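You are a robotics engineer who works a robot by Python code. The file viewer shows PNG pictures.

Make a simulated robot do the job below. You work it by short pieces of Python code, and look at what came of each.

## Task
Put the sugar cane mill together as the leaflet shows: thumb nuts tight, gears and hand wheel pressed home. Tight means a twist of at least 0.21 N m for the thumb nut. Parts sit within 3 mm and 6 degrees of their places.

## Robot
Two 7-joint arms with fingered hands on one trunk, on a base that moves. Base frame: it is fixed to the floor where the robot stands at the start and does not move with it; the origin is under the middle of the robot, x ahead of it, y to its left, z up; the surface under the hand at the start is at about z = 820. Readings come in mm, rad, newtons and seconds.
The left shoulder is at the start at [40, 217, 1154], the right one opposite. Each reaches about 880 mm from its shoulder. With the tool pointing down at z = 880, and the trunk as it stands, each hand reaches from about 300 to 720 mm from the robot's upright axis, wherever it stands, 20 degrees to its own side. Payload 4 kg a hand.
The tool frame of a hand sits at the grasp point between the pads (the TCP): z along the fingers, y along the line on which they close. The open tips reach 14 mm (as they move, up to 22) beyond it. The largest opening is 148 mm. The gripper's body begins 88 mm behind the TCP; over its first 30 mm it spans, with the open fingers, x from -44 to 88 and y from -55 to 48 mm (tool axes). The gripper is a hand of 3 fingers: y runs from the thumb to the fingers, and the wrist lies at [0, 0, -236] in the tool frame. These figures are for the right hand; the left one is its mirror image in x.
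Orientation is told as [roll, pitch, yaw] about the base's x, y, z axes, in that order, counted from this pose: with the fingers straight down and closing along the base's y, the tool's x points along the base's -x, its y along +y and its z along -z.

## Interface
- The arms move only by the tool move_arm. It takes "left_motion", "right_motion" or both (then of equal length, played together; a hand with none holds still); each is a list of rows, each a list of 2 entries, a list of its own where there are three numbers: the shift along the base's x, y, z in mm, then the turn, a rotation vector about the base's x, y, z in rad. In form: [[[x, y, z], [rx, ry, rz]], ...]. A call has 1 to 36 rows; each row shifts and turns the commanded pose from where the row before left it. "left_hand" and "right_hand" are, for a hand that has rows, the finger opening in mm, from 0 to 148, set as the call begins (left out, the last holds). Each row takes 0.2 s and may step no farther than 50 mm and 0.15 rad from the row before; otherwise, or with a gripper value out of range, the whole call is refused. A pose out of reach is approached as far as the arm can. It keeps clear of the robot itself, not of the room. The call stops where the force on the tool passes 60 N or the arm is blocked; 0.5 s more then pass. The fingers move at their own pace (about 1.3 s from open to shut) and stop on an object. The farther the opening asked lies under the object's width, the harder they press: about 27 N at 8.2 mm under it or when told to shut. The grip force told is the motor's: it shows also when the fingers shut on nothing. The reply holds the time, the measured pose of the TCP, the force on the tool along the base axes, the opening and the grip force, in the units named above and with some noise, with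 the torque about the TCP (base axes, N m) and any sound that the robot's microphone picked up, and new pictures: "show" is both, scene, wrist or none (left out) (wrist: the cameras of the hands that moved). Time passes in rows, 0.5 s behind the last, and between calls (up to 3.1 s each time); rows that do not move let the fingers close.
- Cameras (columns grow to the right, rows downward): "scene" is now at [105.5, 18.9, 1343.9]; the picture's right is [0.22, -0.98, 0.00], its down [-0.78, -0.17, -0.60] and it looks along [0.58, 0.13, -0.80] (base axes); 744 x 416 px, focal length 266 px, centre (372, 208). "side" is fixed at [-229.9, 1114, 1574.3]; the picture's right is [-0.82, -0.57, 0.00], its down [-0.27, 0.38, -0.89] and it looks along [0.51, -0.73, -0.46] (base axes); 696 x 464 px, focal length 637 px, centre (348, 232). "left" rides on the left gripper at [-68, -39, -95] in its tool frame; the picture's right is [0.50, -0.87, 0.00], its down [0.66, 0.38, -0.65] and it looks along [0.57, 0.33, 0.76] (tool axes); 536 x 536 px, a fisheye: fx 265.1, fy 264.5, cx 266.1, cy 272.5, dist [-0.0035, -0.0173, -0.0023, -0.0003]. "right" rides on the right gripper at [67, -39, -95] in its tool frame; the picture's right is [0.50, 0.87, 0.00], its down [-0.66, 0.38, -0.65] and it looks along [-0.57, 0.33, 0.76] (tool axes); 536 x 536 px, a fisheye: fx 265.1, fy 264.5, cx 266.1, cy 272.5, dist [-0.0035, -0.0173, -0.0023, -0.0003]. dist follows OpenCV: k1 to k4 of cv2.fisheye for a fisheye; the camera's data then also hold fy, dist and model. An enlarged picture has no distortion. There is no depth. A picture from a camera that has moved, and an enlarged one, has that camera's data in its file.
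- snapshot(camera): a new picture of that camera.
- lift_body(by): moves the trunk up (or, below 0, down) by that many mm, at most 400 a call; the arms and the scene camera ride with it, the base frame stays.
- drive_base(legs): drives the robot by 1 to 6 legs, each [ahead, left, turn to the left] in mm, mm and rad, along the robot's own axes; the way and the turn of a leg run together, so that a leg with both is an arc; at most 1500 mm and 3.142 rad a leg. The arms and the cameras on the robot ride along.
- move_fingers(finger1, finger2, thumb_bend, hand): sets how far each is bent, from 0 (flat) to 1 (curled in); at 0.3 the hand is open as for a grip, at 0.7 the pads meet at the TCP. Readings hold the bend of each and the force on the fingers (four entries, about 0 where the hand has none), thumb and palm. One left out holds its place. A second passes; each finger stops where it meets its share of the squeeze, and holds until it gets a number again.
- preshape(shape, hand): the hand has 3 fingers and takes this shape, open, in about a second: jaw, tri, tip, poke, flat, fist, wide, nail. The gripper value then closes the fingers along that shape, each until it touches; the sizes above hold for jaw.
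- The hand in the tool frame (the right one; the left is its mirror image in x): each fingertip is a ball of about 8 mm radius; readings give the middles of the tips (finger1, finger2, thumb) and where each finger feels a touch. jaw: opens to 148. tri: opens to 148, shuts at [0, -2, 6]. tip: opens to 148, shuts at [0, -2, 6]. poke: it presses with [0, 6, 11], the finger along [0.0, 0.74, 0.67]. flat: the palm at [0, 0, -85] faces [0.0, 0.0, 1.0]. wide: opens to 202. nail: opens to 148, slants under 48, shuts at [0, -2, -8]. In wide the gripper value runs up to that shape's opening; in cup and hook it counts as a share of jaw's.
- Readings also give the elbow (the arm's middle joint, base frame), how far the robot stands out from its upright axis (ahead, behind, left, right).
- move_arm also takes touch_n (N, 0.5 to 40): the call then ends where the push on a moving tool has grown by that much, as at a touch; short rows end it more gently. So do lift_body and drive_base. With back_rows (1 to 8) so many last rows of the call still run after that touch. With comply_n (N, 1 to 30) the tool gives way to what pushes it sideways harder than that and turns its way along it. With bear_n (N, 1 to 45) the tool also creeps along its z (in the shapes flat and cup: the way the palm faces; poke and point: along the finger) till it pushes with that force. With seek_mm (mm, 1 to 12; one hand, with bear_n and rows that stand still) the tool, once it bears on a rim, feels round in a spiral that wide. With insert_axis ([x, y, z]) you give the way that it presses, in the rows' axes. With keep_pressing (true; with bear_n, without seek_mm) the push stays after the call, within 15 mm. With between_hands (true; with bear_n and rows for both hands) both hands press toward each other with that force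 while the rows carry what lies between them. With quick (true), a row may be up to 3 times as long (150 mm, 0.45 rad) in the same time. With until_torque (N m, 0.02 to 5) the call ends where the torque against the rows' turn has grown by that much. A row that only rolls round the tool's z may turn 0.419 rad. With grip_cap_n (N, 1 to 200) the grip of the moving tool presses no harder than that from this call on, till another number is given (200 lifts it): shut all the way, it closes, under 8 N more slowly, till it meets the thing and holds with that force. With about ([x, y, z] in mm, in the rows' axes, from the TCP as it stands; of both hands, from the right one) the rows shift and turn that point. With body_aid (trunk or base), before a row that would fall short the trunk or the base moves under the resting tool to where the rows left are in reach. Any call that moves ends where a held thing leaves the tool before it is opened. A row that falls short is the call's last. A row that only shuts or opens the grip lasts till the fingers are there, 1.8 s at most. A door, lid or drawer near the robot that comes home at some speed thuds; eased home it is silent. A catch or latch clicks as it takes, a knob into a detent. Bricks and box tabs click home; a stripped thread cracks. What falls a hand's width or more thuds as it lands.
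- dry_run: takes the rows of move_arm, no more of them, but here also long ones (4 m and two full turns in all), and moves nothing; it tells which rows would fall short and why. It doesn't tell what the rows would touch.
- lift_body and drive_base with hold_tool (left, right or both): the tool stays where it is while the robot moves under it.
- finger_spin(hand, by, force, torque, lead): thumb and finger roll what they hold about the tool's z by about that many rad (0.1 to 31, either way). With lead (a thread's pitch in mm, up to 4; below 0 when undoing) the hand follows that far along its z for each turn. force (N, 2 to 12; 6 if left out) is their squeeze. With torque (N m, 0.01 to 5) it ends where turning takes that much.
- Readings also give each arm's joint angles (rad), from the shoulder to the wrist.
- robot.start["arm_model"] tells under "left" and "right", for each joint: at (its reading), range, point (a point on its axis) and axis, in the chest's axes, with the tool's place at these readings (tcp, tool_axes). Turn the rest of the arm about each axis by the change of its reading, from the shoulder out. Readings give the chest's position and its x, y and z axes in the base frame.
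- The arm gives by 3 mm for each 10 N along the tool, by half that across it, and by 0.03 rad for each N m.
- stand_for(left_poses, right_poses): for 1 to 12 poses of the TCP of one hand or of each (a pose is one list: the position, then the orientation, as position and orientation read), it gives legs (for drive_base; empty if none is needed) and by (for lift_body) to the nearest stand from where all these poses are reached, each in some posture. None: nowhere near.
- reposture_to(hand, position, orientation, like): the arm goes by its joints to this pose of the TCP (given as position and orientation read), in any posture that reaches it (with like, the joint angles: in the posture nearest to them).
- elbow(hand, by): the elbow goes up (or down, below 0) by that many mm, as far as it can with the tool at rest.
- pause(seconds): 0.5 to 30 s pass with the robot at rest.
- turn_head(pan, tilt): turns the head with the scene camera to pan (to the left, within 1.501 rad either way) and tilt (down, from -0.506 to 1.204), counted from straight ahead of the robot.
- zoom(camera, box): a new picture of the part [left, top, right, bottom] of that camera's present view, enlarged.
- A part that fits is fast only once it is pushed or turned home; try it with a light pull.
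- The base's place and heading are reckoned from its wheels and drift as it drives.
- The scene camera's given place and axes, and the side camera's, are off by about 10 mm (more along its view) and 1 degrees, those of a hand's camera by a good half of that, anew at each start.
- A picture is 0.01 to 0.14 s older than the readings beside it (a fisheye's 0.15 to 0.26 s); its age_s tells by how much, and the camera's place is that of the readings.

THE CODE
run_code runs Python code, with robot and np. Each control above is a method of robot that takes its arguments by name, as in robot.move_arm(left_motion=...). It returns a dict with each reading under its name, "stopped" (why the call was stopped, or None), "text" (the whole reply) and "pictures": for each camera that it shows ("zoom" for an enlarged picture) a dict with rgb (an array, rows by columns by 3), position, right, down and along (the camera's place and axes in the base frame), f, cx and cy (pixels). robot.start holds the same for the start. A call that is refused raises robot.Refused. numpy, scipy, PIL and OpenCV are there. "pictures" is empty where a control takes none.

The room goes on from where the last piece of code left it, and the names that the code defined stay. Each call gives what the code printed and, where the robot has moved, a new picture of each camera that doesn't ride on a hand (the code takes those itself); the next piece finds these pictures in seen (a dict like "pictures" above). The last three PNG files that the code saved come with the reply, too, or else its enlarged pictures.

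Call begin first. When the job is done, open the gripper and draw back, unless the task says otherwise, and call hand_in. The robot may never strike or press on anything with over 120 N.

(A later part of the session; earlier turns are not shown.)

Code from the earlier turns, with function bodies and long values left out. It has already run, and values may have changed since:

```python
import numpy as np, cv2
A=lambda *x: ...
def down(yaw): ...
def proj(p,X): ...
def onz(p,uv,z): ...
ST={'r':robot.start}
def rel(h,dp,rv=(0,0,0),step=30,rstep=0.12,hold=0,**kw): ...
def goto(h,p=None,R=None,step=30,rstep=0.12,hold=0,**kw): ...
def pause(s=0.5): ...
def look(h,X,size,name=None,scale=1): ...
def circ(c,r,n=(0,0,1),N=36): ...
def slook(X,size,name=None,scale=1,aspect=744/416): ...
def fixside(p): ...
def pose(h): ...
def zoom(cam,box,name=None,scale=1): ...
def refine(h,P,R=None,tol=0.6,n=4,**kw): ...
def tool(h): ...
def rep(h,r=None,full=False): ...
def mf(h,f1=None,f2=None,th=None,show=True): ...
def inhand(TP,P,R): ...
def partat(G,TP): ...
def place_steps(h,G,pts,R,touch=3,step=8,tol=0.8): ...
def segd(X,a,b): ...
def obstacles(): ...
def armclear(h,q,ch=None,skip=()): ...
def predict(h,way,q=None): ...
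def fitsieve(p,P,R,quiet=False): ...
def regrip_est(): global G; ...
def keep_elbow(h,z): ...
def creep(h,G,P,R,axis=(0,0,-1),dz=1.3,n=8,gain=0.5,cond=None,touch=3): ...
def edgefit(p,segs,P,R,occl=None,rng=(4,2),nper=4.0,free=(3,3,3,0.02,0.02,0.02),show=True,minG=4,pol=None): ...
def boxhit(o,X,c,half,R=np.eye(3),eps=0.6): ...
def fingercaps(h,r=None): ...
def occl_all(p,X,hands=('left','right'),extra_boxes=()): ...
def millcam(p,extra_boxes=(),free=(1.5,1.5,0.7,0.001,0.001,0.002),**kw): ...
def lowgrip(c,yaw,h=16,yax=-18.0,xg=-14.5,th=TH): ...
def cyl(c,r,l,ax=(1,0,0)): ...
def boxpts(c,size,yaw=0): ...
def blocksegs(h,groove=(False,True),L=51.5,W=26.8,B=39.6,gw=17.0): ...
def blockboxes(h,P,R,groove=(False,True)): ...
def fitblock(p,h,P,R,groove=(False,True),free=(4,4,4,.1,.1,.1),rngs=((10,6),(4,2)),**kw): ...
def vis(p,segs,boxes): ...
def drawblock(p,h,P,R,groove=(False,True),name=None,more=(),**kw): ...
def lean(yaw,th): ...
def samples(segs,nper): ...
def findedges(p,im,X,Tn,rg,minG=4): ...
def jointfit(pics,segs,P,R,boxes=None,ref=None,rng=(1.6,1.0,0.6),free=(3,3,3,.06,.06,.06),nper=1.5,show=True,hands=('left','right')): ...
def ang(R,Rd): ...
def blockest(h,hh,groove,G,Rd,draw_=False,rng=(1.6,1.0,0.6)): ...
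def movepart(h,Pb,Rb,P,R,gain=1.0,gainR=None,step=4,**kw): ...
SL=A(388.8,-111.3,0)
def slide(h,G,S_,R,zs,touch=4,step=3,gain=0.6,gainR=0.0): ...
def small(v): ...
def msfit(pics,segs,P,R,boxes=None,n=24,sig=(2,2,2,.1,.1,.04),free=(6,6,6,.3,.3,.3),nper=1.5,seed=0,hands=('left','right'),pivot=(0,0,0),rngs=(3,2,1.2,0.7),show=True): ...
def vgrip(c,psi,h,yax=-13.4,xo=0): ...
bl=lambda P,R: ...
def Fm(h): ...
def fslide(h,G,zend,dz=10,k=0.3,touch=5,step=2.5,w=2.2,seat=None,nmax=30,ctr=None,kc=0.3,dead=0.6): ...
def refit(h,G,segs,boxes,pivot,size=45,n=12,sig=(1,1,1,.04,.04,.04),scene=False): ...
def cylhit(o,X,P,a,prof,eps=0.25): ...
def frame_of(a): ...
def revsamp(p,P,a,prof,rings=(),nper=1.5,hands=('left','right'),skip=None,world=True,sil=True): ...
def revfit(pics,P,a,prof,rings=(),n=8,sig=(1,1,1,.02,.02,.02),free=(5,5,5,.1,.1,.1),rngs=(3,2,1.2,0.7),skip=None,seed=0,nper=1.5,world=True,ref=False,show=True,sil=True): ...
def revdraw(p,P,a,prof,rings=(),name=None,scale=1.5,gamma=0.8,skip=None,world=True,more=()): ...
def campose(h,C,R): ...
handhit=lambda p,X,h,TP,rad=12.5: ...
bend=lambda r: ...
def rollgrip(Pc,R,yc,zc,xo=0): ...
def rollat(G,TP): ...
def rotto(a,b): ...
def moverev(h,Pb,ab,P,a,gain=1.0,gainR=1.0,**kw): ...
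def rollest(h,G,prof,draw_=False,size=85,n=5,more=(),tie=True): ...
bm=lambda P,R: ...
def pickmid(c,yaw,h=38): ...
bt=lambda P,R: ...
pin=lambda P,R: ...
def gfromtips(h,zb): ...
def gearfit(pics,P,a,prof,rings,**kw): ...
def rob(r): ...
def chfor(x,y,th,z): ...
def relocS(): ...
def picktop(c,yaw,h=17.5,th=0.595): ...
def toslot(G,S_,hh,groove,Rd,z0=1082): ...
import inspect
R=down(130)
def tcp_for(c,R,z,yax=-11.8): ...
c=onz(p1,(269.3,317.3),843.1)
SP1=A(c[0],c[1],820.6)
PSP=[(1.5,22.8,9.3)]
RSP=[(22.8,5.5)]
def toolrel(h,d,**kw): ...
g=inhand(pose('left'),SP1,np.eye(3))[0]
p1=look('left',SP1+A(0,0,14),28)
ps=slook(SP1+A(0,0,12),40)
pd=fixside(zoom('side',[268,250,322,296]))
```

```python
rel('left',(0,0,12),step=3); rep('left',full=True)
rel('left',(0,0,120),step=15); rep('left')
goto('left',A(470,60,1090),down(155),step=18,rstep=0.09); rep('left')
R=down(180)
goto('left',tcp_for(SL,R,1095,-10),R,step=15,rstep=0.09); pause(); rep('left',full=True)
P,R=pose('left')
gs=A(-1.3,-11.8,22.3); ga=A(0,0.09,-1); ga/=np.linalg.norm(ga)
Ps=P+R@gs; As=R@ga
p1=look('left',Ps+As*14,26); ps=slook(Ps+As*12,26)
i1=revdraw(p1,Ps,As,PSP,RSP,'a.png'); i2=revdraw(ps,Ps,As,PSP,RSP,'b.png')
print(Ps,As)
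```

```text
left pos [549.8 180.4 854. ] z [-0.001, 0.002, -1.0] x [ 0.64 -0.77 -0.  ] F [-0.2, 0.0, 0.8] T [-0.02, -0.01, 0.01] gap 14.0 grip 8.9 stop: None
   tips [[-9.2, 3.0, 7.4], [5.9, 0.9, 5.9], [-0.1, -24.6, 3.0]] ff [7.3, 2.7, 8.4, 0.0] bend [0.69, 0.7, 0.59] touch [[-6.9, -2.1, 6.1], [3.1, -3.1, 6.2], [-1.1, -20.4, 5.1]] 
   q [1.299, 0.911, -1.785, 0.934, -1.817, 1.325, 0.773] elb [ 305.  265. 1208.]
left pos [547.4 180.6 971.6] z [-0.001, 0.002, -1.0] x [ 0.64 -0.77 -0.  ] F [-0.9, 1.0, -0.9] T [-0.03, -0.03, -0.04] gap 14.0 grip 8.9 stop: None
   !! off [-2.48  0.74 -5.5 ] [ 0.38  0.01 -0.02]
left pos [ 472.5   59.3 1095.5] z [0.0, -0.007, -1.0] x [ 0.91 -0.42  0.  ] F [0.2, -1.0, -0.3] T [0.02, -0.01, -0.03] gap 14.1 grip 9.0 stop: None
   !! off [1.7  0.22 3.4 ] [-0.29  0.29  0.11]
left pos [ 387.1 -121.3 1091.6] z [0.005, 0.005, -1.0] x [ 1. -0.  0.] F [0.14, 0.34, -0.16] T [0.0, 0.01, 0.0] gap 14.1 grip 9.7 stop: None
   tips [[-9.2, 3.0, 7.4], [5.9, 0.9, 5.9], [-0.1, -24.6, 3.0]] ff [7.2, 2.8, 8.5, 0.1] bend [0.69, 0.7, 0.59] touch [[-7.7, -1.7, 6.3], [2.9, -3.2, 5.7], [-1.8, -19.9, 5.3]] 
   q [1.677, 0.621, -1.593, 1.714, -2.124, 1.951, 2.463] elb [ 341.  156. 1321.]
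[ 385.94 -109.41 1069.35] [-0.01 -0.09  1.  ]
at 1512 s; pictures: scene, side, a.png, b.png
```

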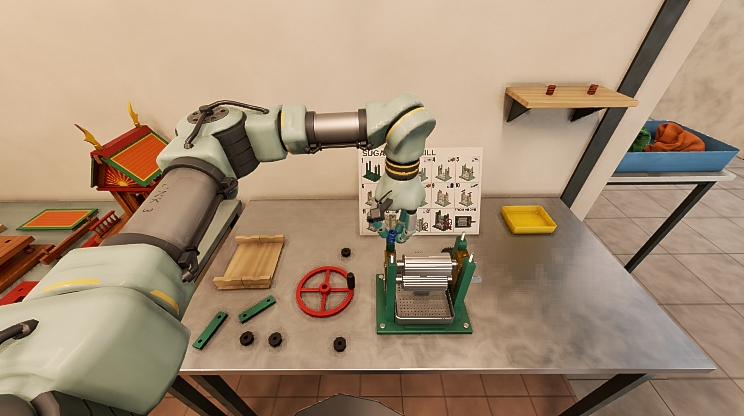

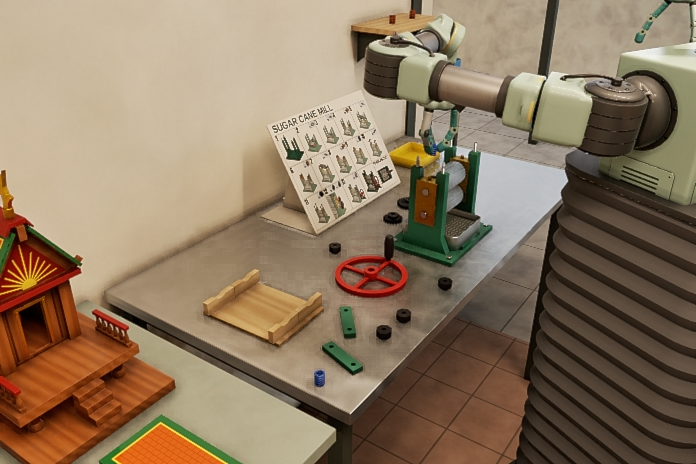

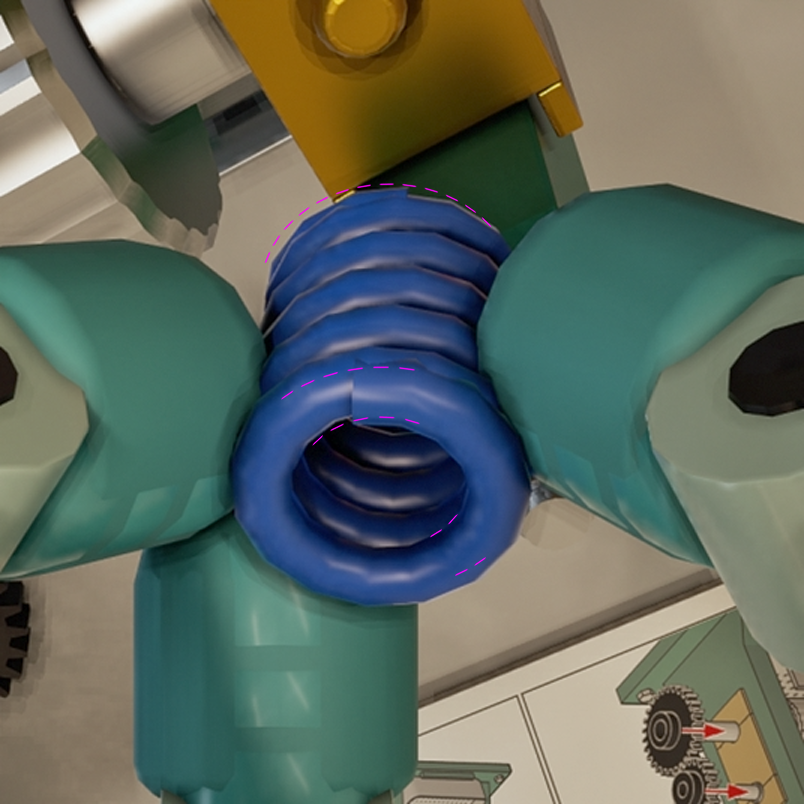

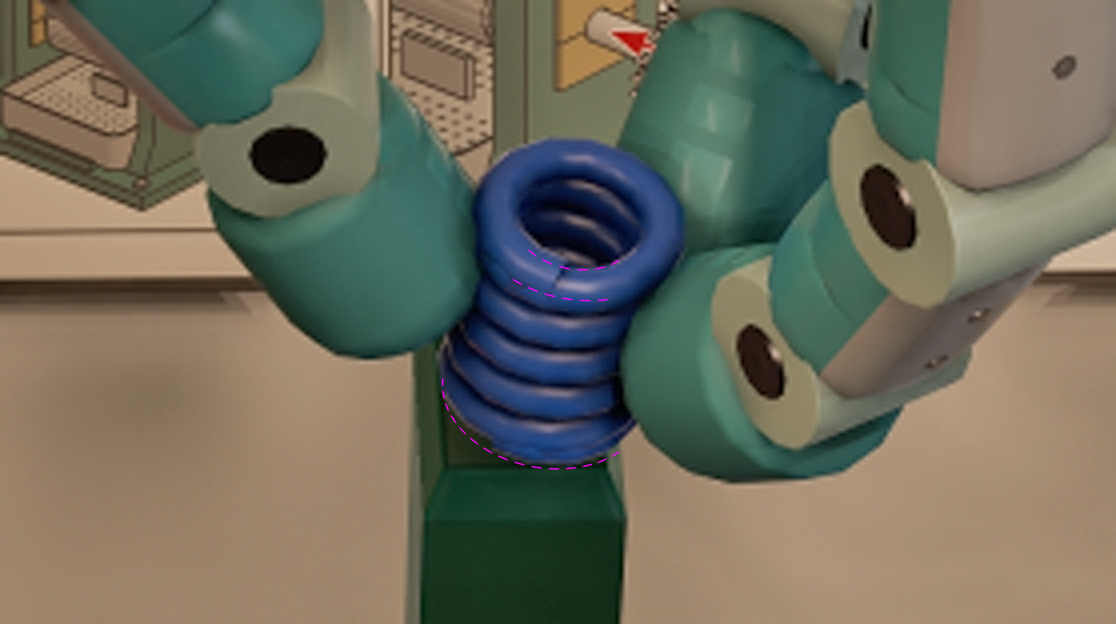

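```python
import cv2
from scipy.optimize import least_squares
def rays(p,uv):
    uv=np.atleast_2d(uv).astype(float)
    d=((uv[:,0]-p['cx'])/p['f'])[:,None]*np.array(p['right'])+((uv[:,1]-p['cy'])/p['f'])[:,None]*np.array(p['down'])+np.array(p['along'])
    return np.array(p['position'],float), d/np.linalg.norm(d,axis=1)[:,None]
print(p1.keys(), ps.keys(), p1['f'],p1.get('fy'))
def bluepts(p,ctr,rad,step=4):
    im=cv2.GaussianBlur(p['rgb'].astype(np.float32),(0,0),1.0)
    r,g,b=im[...,0],im[...,1],im[...,2]
    m=((b>1.28*g)&(b>1.3*r)&(b>28)).astype(np.uint8)
    m=cv2.morphologyEx(m,cv2.MORPH_CLOSE,np.ones((7,7),np.uint8))
    cs,_=cv2.findContours(m,cv2.RETR_EXTERNAL,cv2.CHAIN_APPROX_NONE)
    c=max(cs,key=cv2.contourArea)[::step,0,:].astype(float)
    return c
def sdist(o,d,P,a,H,rc=7.4,rw=1.9):
    t0=((P+a*H/2-o)@d.T); ts=t0[:,None]+np.linspace(-18,18,73)[None]
    X=o+d[:,None,:]*ts[...,None]-P
    z=X@a; r=np.linalg.norm(X-z[...,None]*a,axis=2)
    dz=np.maximum(rw-z,z-(H-rw)); dr=r-rc
    sd=np.where((dz>0)|(dr>0),np.hypot(np.maximum(dz,0),np.maximum(dr,0)),np.maximum(dz,dr))
    return sd.min(1)-rw
def spfit(pics,P,a,H=24.7,fitH=False,sig=(3,3,3,.2,.2),names=None):
    ob=[rays(p,bluepts(p,None,None)) for p in pics]
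    def un(x): 
        aa=a+A(x[3],x[4],0); aa=aa/np.linalg.norm(aa); return P+x[:3],aa,(H+x[5] if fitH else H)
    def f(x,w=None):
        Pp,aa,Hh=un(x); rs=np.concatenate([sdist(o,d,Pp,aa,Hh) for o,d in ob])
        if w is None: return rs
        return np.concatenate([rs*w/0.3,x[:5]/np.array(sig),[x[5]/1.0]])
    x=np.zeros(6)
    for sc in (2,1,0.6,0.4,0.3,0.3):
        r=f(x); w=np.where(r<0,1/(1+(r/sc)**2),1/np.sqrt(1+(r/(2*sc))**2))
        x=least_squares(f,x,args=(w,),diff_step=None,x_scale=[1,1,1,.05,.05,1]).x
    Pp,aa,Hh=un(x); r=f(x); print('  spfit',Pp.round(2),aa.round(3).tolist(),round(Hh,2),'inl',(abs(r)<0.35).mean().round(2))
    if names:
        for p,nm,(o,d) in zip(pics,names,ob):
            im=p['rgb'].copy(); im=cv2.resize(im,None,fx=1.5,fy=1.5,interpolation=cv2.INTER_CUBIC)
            rr=sdist(o,d,Pp,aa,Hh)
            for uv,e in zip(bluepts(p,None,None),rr): cv2.circle(im,tuple(int(v*1.5+0.5) for v in uv),2,(0,255,0) if abs(e)<0.35 else (255,0,0) if e<0 else (255,255,0),-1)
            from PIL import Image; Image.fromarray(im).save(nm)
    return Pp,aa,Hh
Ps,As,Hs=spfit([p1,ps],Ps,As,fitH=True,names=['a.png','b.png'])
```

```text
dict_keys(['position', 'right', 'down', 'along', 'f', 'cx', 'cy', 'age_s', 'rgb', 'cam', 'given', 'tool0', 'tool', 'hand']) dict_keys(['position', 'right', 'down', 'along', 'f', 'cx', 'cy', 'age_s', 'rgb', 'cam', 'given']) 1219.5 None
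  spfit [ 386.21 -109.07 1070.58] [-0.04, -0.122, 0.992] 24.68 inl 0.63
at 1512 s; pictures: a.png, b.png
```

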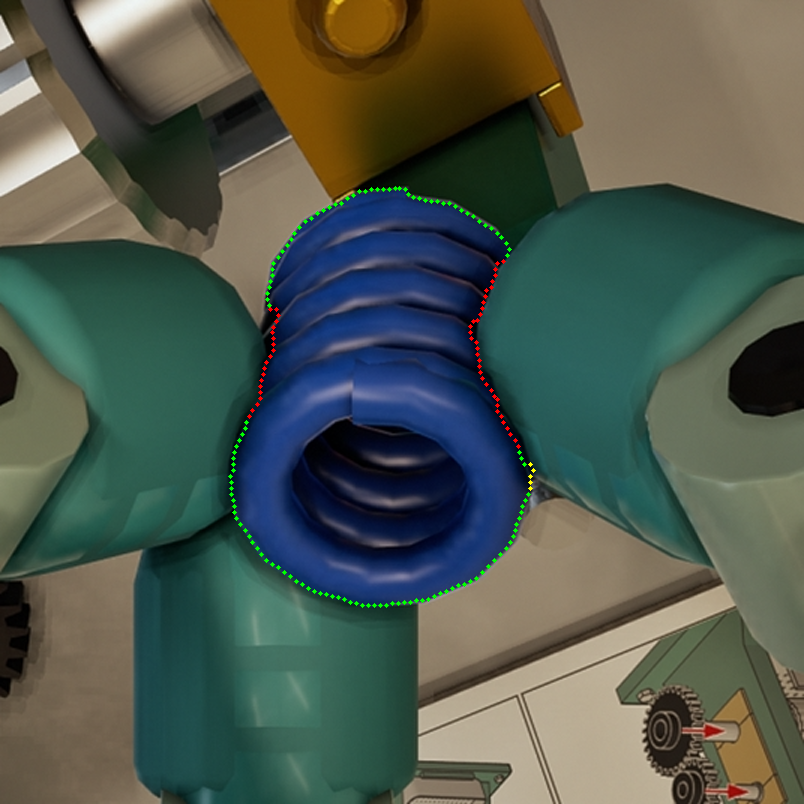

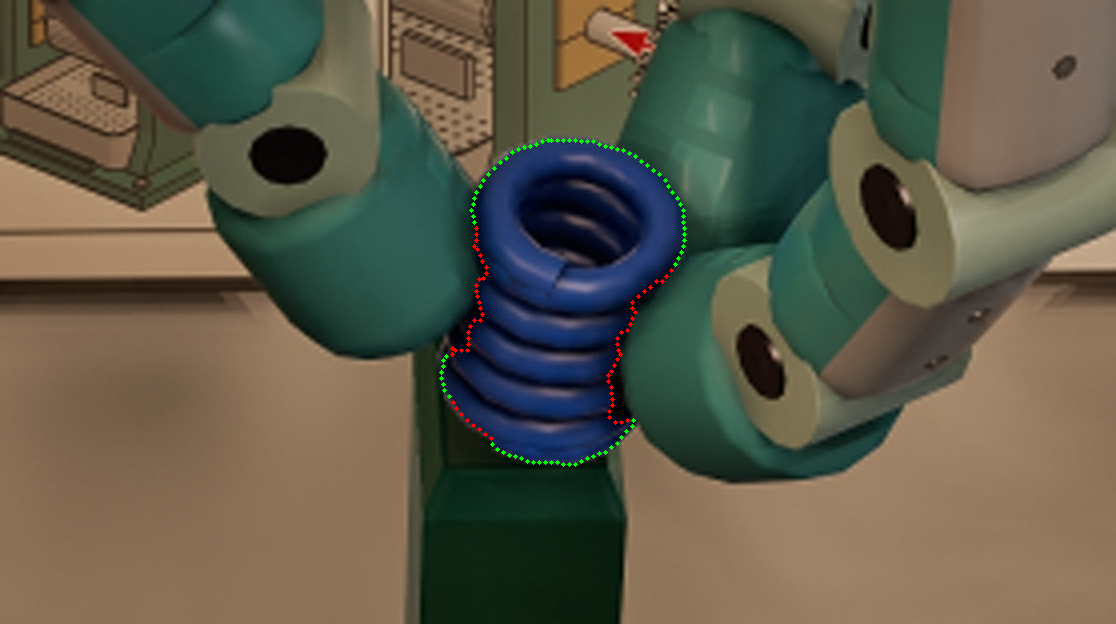

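```python
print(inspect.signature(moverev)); print(pin if 'pin' in globals() else None)
P,R=pose('left'); GS=(R.T@(Ps-P),R.T@As)
def spat(GS): 
    P,R=pose('left'); return P+R@GS[0],R@GS[1]
moverev('left',Ps,As,A(388.4,-111.3,1062),A(0,0,1),step=4); pause()
Ps,As=spat(GS); print(Ps,As)
moverev('left',Ps,As,A(388.4,-111.3,1030),A(0,0,1),step=4,touch_n=2); pause(); rep('left')
Ps,As=spat(GS); print(Ps,As)
p1=look('left',Ps+A(0,0,3),32); ps=slook(Ps+A(0,0,0),32)
Ps,As,Hs=spfit([p1,ps],Ps,As)
PIN=lambda c:[circ(A(c[0],c[1],1017.3),3.6),circ(A(c[0],c[1],1016.3),4.5),circ(A(c[0],c[1],1008.3),4.5)]
def flat(cs): return [s for c in cs for s in (c if isinstance(c,list) else [c])]
print(type(circ(A(0,0,0),1)), np.shape(circ(A(0,0,0),1)))
```

```text
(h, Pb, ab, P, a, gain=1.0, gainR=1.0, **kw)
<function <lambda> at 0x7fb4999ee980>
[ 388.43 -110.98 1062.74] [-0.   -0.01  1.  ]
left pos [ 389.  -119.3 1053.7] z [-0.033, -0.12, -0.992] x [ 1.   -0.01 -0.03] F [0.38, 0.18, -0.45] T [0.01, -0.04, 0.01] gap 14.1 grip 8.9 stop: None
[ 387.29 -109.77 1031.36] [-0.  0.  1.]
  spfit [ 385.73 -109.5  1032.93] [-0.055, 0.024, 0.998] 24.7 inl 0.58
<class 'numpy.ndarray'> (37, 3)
at 1516 s; pictures: scene, side, 2622_zoom.png, 2624_zoom.png
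```

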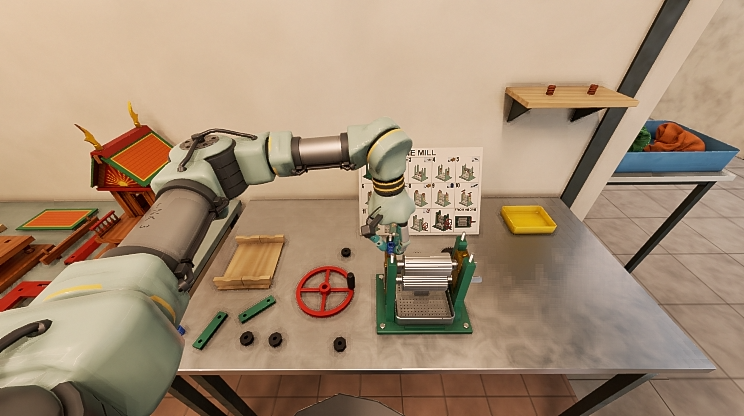

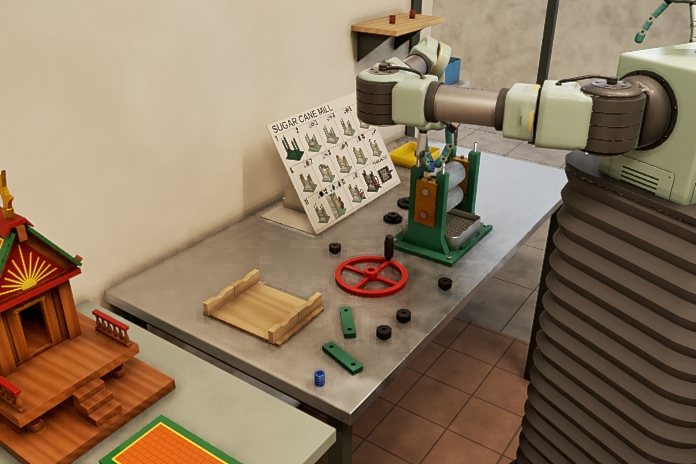

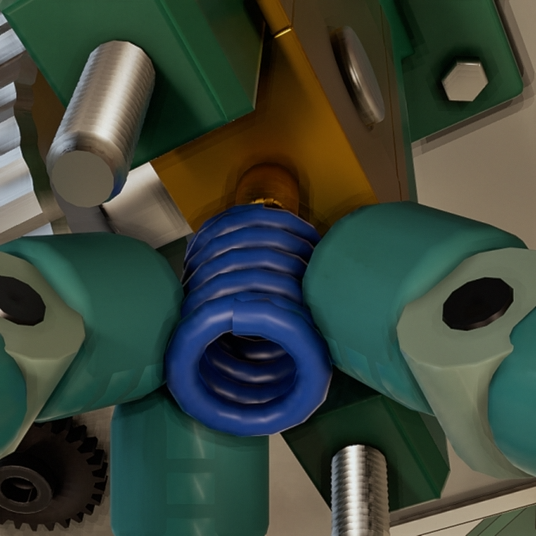

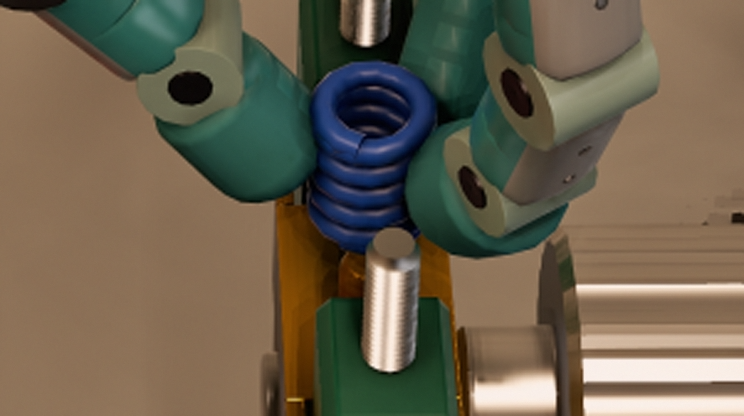

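```python
import dis
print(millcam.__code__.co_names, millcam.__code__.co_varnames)
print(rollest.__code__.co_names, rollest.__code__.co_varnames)
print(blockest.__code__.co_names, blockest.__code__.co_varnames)
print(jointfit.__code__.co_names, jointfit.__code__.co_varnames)
pw=look('left',A(388.8,-111.3,1020),75); 
o=millcam(pw); print(type(o), o.keys() if isinstance(o,dict) else [type(x) for x in o])
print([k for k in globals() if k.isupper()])
```

```text
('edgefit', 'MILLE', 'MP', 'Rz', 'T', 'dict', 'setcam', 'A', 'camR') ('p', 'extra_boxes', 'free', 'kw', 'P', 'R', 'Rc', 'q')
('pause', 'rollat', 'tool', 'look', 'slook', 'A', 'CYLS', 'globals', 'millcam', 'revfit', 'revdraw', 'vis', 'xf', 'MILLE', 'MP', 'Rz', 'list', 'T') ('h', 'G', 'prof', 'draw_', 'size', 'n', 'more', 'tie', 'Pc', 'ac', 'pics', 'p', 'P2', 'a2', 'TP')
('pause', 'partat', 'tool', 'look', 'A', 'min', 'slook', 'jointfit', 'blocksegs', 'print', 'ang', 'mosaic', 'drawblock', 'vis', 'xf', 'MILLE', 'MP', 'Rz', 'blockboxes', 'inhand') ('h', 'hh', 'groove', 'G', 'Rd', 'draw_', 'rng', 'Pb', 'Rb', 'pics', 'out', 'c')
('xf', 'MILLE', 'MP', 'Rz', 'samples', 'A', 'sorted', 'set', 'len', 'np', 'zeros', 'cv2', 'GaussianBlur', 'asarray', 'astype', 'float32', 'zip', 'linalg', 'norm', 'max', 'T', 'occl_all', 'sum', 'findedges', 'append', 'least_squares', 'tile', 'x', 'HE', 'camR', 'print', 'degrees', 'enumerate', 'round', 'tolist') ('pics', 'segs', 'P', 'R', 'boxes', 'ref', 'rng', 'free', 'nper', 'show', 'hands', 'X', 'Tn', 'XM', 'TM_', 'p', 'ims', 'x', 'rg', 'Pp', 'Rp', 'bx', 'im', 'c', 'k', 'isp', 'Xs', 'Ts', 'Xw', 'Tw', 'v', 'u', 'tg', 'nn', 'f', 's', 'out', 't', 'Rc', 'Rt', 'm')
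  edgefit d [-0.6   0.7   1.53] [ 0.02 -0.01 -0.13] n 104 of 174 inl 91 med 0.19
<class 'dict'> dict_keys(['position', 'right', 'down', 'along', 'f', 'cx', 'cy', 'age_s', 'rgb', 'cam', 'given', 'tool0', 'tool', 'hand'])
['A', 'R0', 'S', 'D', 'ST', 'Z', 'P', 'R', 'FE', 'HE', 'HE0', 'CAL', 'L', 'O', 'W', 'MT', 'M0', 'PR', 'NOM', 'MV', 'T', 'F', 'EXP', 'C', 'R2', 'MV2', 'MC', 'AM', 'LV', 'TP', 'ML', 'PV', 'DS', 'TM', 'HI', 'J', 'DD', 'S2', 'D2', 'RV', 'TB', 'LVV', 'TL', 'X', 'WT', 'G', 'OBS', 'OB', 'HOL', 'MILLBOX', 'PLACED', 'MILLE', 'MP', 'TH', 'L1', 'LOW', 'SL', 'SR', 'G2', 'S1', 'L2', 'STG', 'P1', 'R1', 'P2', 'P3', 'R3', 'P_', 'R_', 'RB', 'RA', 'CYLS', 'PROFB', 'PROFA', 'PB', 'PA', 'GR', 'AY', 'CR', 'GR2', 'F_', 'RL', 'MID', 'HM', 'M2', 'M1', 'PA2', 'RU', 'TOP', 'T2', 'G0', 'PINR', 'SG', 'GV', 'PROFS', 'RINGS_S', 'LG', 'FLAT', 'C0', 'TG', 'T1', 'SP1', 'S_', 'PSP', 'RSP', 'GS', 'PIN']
at 1516 s; pictures: 2626_zoom.png
```

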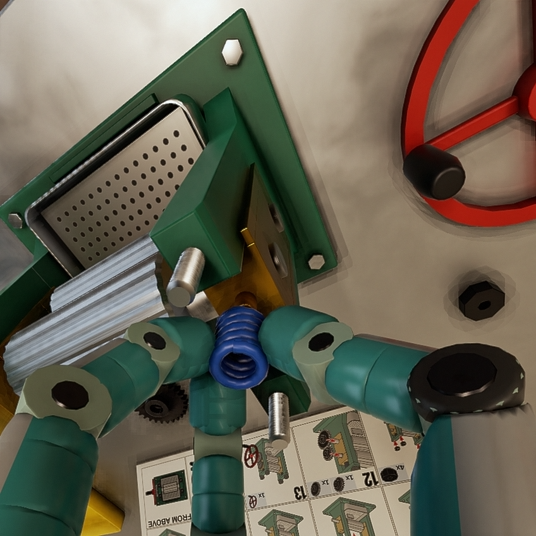

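```python
def tied(h,X,size,wide=75,Xw=None):
    if h=='scene':
        pw=slook(Xw if Xw is not None else X,wide*1.3); pn=slook(X,size)
    else:
        pw=look(h,Xw if Xw is not None else X,wide); pn=look(h,X,size)
    q=millcam(pw)
    Rw=np.array([pw['right'],pw['down'],pw['along']]).T; Rq=np.array([q['right'],q['down'],q['along']]).T
    dR=Rq@Rw.T; o=dict(pn)
    o['position']=np.array(pn['position'])+np.array(q['position'])-np.array(pw['position'])
    for k in('right','down','along'): o[k]=dR@np.array(pn[k])
    o['shift']=np.array(q['position'])-np.array(pw['position'])
    return o
def polydraw(p,polys,name,scale=1.5,gamma=0.75,cols=None):
    im=(255*(p['rgb']/255.)**gamma).astype(np.uint8); im=cv2.resize(im,None,fx=scale,fy=scale,interpolation=cv2.INTER_CUBIC)
    for i,pl in enumerate(polys):
        uv=np.array([proj(p,x) for x in pl]).reshape(-1,2)
        cv2.polylines(im,[(((uv+0.5)*scale-0.5)*16).astype(np.int32)],False,cols[i] if cols else (255,0,255),1,cv2.LINE_AA,4)
    if name:
        from PIL import Image; Image.fromarray(im).save(name)
    return im
def spest(GS,c,names=True):
    pause(); Ps,As=spat(GS)
    p1=tied('left',Ps+A(0,0,3),32,Xw=A(c[0],c[1],1010)); ps=tied('scene',Ps+A(0,0,3),32,Xw=A(c[0],c[1],990))
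    P2,A2,_=spfit([p1,ps],Ps+p1['shift'],As,sig=(1,1,1,.03,.03))
    if names:
        for p,nm in((p1,'a.png'),(ps,'b.png')): polydraw(p,PIN(c)+[circ(P2+A2*1.9,9.3,A2),circ(P2+A2*22.8,9.3,A2),circ(P2,5.5,A2)],nm,cols=[(255,0,255)]*3+[(0,255,0)]*3)
    print('pred',Ps+p1['shift'],As)
    return P2,A2,p1,ps
Ps,As,p1,ps=spest(GS,(388.5,-111.3))
```

```text
edgefit d [-0.95  0.78  1.72] [ 0.06  0.02 -0.25] n 97 of 174 inl 85 med 0.14
  edgefit d [-0.88  1.24  1.66] [ 0.04 -0.   -0.11] n 136 of 215 inl 100 med 0.4
  spfit [ 386.69 -110.69 1030.53] [-0.019, 0.022, 1.0] 24.7 inl 0.52
pred [ 387.74 -110.69 1029.6 ] [-0.  0.  1.]
at 1517 s; pictures: scene, side, a.png, b.png
```

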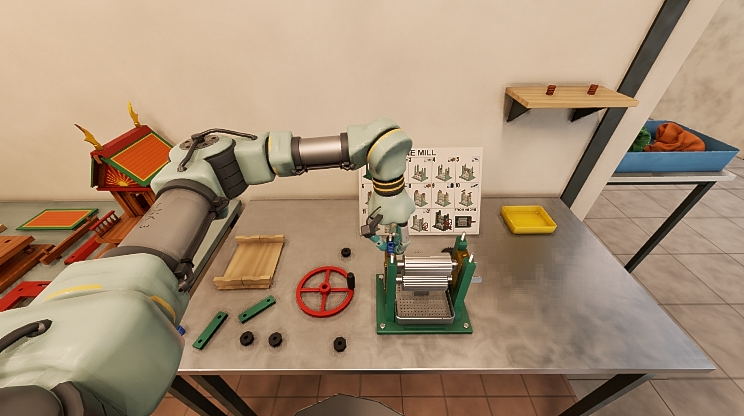

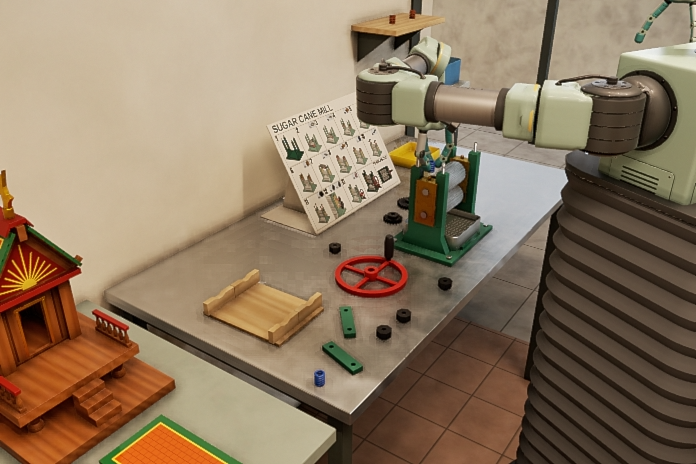

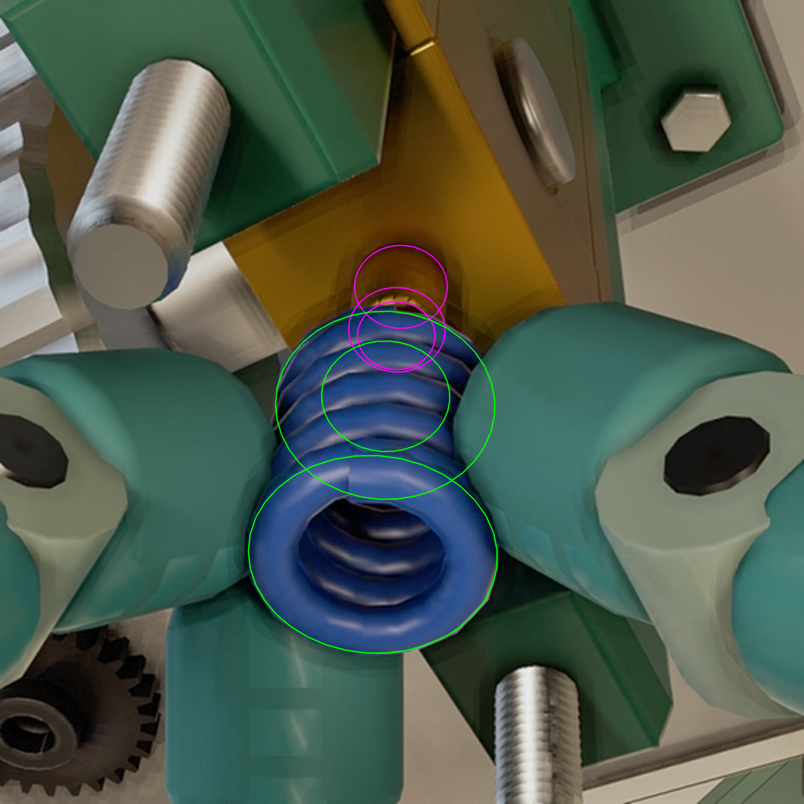

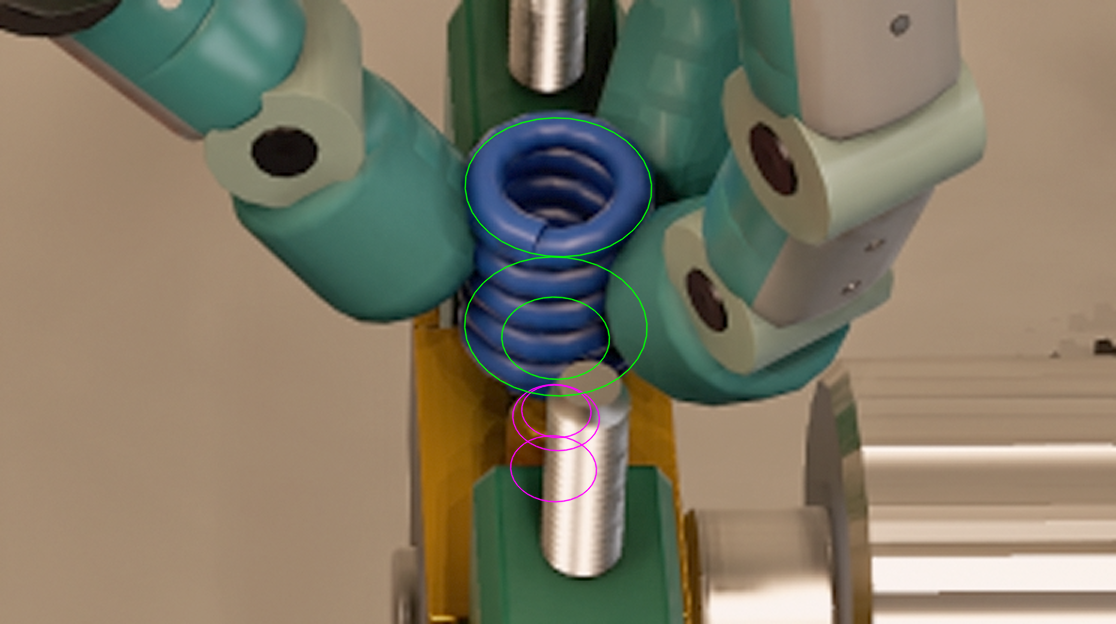

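```python
rel('left',(1.4,-0.3,-10),step=2.5,touch_n=2)
Ps,As,p1,ps=spest(GS,(388.4,-111.1)); rep('left',full=True)
```

```text
edgefit d [0.1  0.95 1.37] [ 0.07 -0.04 -0.11] n 104 of 176 inl 90 med 0.2
  edgefit d [-1.23  1.4   0.03] [-0.02 -0.   -0.02] n 129 of 207 inl 96 med 0.4
  spfit [ 388.   -111.2  1022.54] [0.077, -0.029, 0.997] 24.7 inl 0.38
pred [ 390.16 -112.57 1020.  ] [-0.  0.  1.]
left pos [ 392.1 -121.2 1043.8] z [-0.033, -0.12, -0.992] x [ 1.   -0.01 -0.03] F [0.08, 0.03, -0.07] T [-0.01, 0.0, 0.0] gap 14.1 grip 9.7 stop: None
   tips [[-9.2, 3.0, 7.4], [5.9, 0.9, 5.9], [-0.1, -24.6, 3.0]] ff [7.1, 2.8, 8.5, 0.0] bend [0.69, 0.7, 0.59] touch [[-6.9, -1.0, 6.0], [2.6, -3.1, 5.6], [-1.2, -20.3, 5.2]] 
   q [1.52, 0.698, -1.517, 1.733, -2.117, 1.784, 2.482] elb [ 335.  184. 1275.]
at 1518 s; pictures: scene, side, a.png, b.png
```

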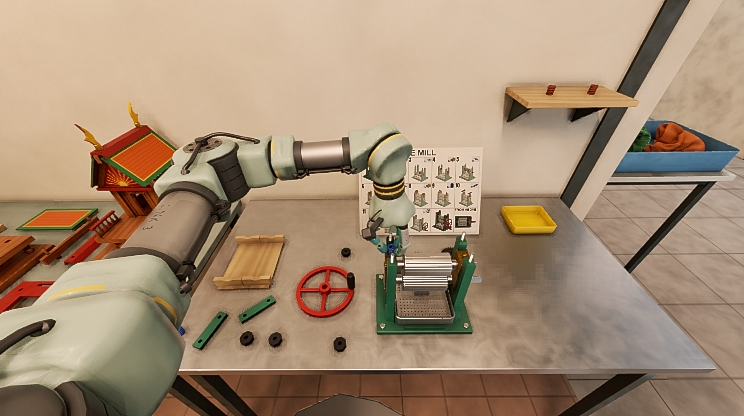

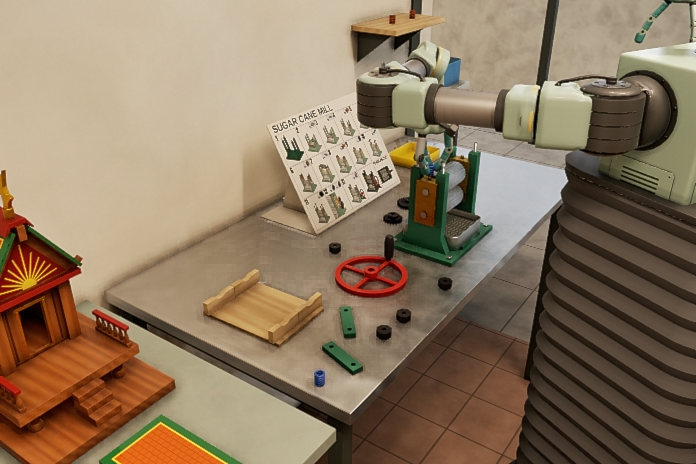

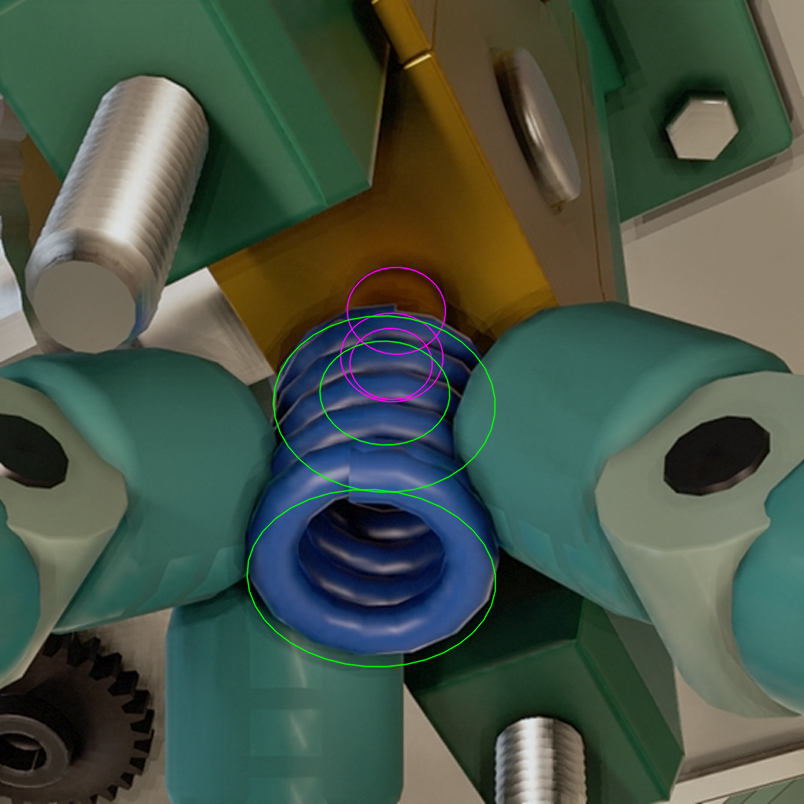

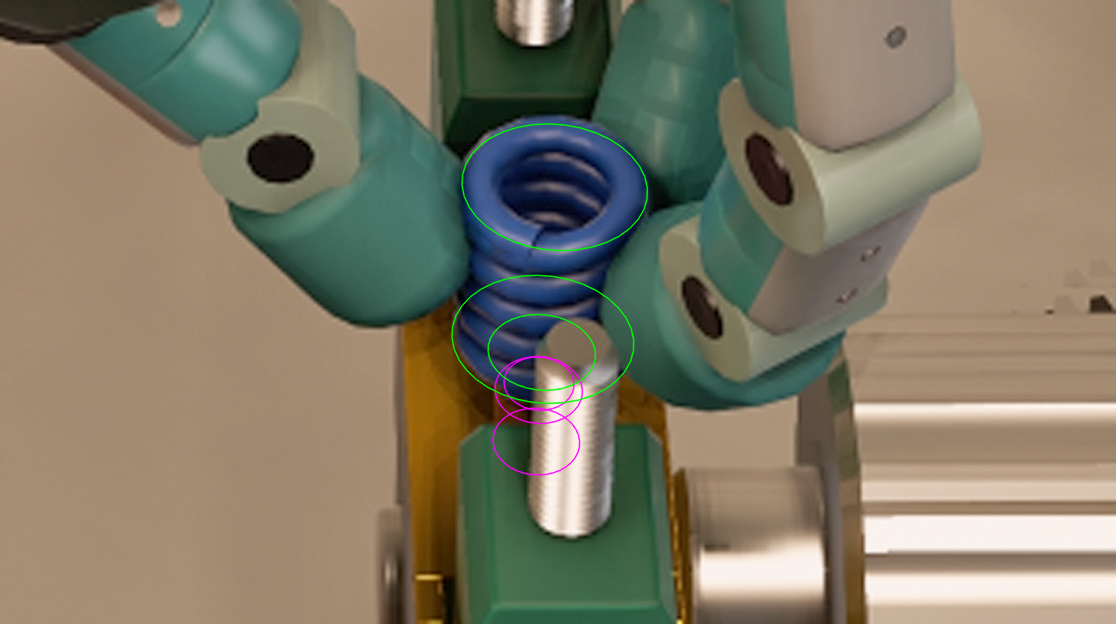

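```python
rel('left',(-0.6,0.9,0)); 
for i in range(8):
    r=rel('left',(0,0,-2),step=1,touch_n=2); pause(); Ps,As=spat(GS); print(Ps.round(1),Fm('left'),ST['r']['left_finger forces'],r['stopped'])
    if Fm('left')[2]>1.2 or Ps[2]<1007: break
pause(); Ps,As=spat(GS)
p1=look('left',Ps+A(0,0,8),32); ps=slook(Ps+A(0,0,8),32); pd=zoom('side',[405,150,455,200])
```

```text
[ 389.8 -110.2 1020.1] [-0.02  0.29 -0.49] [7.2, 2.8, 0.0, 0.0, 8.5, 0.0] None
[ 388.  -109.7 1018.2] [ 0.06 -0.38 -0.57] [7.1, 2.8, 0.0, 0.0, 8.5, 0.0] None
[ 388.7 -111.1 1015.2] [ 0.07 -0.32 -0.88] [7.2, 2.7, 0.1, 0.0, 8.7, 0.1] None
[ 389.1 -110.4 1012.7] [-0.03  0.18 -0.32] [7.1, 2.6, 0.0, 0.1, 8.6, 0.0] None
[ 388.5 -109.2 1010.9] [-0.12 -0.61 -0.27] [7.3, 2.8, 0.0, 0.0, 8.3, 0.0] None
[ 389.5 -109.4 1009.5] [-0.33  0.09  1.19] [7.3, 2.8, 0.1, 0.0, 8.9, 0.0] None
   >> stopped in row 2 (left hand): the force on the tool changed by as much as was asked; the commanded pose now lies on the row's line, as far along as the tool got
[ 389.2 -109.8 1009.4] [0.52 0.43 1.12] [7.6, 3.1, 0.1, 0.0, 9.3, 0.0] stopped in row 2 (left hand): the force on the tool changed by as much as was asked; the commanded pose now lies on the row's line, as far along as the tool got
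   >> stopped in row 2 (left hand): the force on the tool changed by as much as was asked; the commanded pose now lies on the row's line, as far along as the tool got
[ 390.  -110.2 1009.3] [-0.48 -0.43  1.28] [7.9, 3.1, 0.0, 0.0, 8.9, 0.0] stopped in row 2 (left hand): the force on the tool changed by as much as was asked; the commanded pose now lies on the row's line, as far along as the tool got
at 1530 s; pictures: scene, side, 2662_zoom.png, 2664_zoom.png, 2665_zoom.png
```

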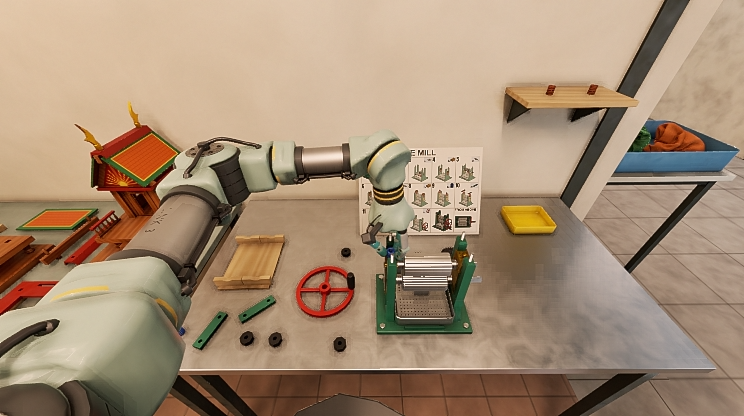

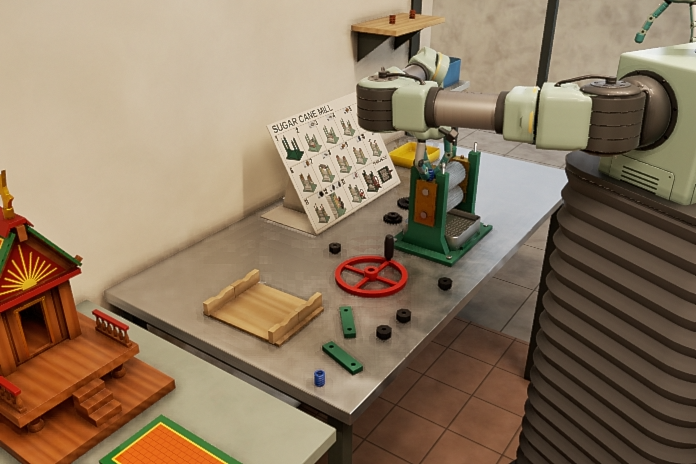

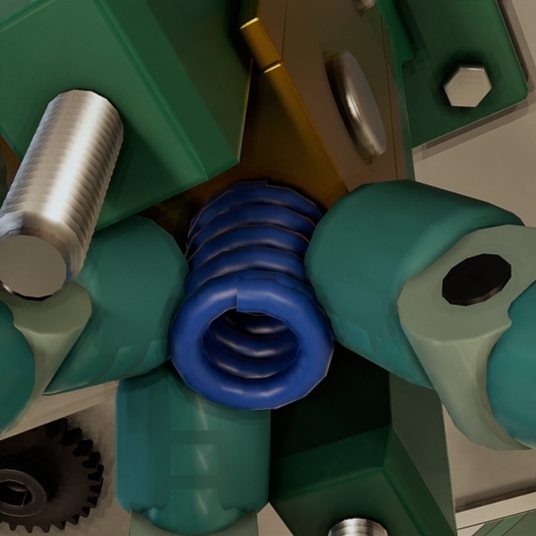

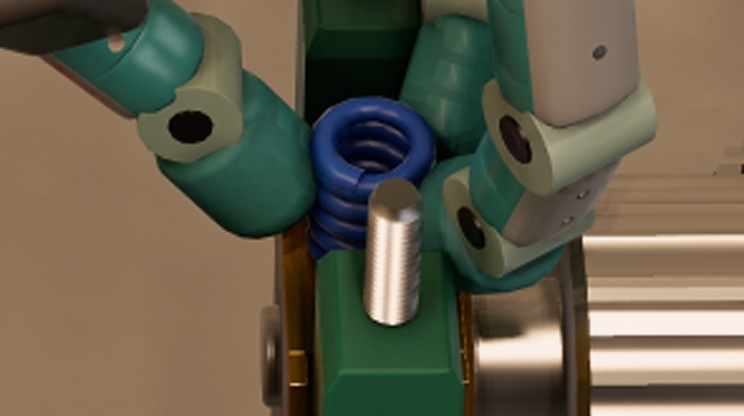

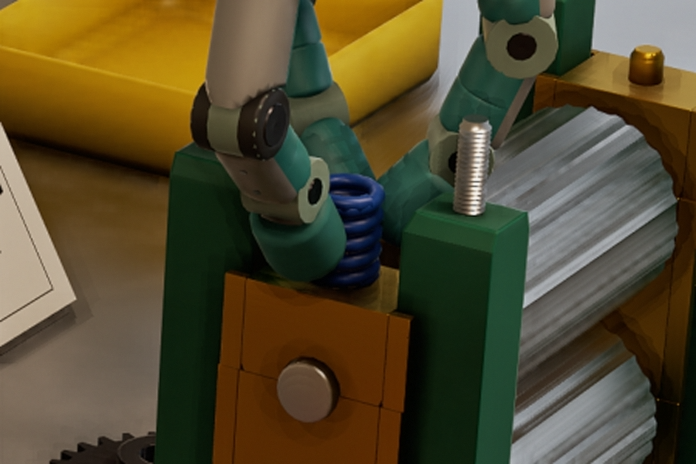

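```python
mf('left',0.675,0.675,0.53); rep('left')
rel('left',(0,-1.5,0))
rel('left',(0,0,16),step=3,touch_n=3); rep('left',full=True)
rel('left',(0,0,50),step=8,touch_n=4); pause(); rep('left')
c=A(388.5,-111.2,1008.3)
p1=tied('left',c+A(0,0,12),32); ps=tied('scene',c+A(0,0,12),32,Xw=A(388.8,-111.3,990))
spfit([p1,ps],c,A(0,0,1)); pd=zoom('side',[405,150,455,200])
```

```text
fingers [[-12.1, 4.4, 7.5], [11.3, 5.8, 5.6], [0.3, -36.2, 4.1]] [0.67, 0.67, 0.53] [0.0, 0.1, 0.1, 0.0, 0.0, 0.1] None grip 0.3
left pos [ 392.  -119.5 1031.1] z [-0.035, -0.12, -0.992] x [ 1.   -0.   -0.03] F [-0.07, -0.42, 0.29] T [0.01, 0.0, 0.02] gap 26.8 grip 0.3 stop: None
left pos [ 390.4 -120.5 1048.5] z [-0.035, -0.12, -0.992] x [ 1.   -0.   -0.03] F [-0.7, -1.1, -0.5] T [-0.02, 0.0, 0.01] gap 32.8 grip 0.2 stop: None
   tips [[-12.6, 7.6, 5.6], [12.1, 6.3, 5.3], [0.2, -39.0, 6.5]] ff [0.0, 0.1, 0.1, 0.0] bend [0.67, 0.67, 0.53] touch None 
   q [1.527, 0.695, -1.513, 1.733, -2.115, 1.794, 2.48] elb [ 339.  183. 1273.]
left pos [ 388.8 -120.7 1099.4] z [-0.035, -0.12, -0.992] x [ 1.   -0.   -0.03] F [-0.25, 0.0, -0.42] T [0.0, -0.02, 0.02] gap 32.8 grip 0.1 stop: None
  edgefit d [-2.09  2.02  2.52] [ 0.01  0.04 -0.38] n 110 of 192 inl 96 med 0.1
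  edgefit d [-1.01  1.29  1.75] [ 0.04  0.01 -0.09] n 158 of 236 inl 118 med 0.42
  spfit [ 388.55 -110.51 1009.41] [-0.023, 0.013, 1.0] 24.7 inl 0.75
at 1537 s; pictures: scene, side, 2675_zoom.png, 2677_zoom.png, 2678_zoom.png
```

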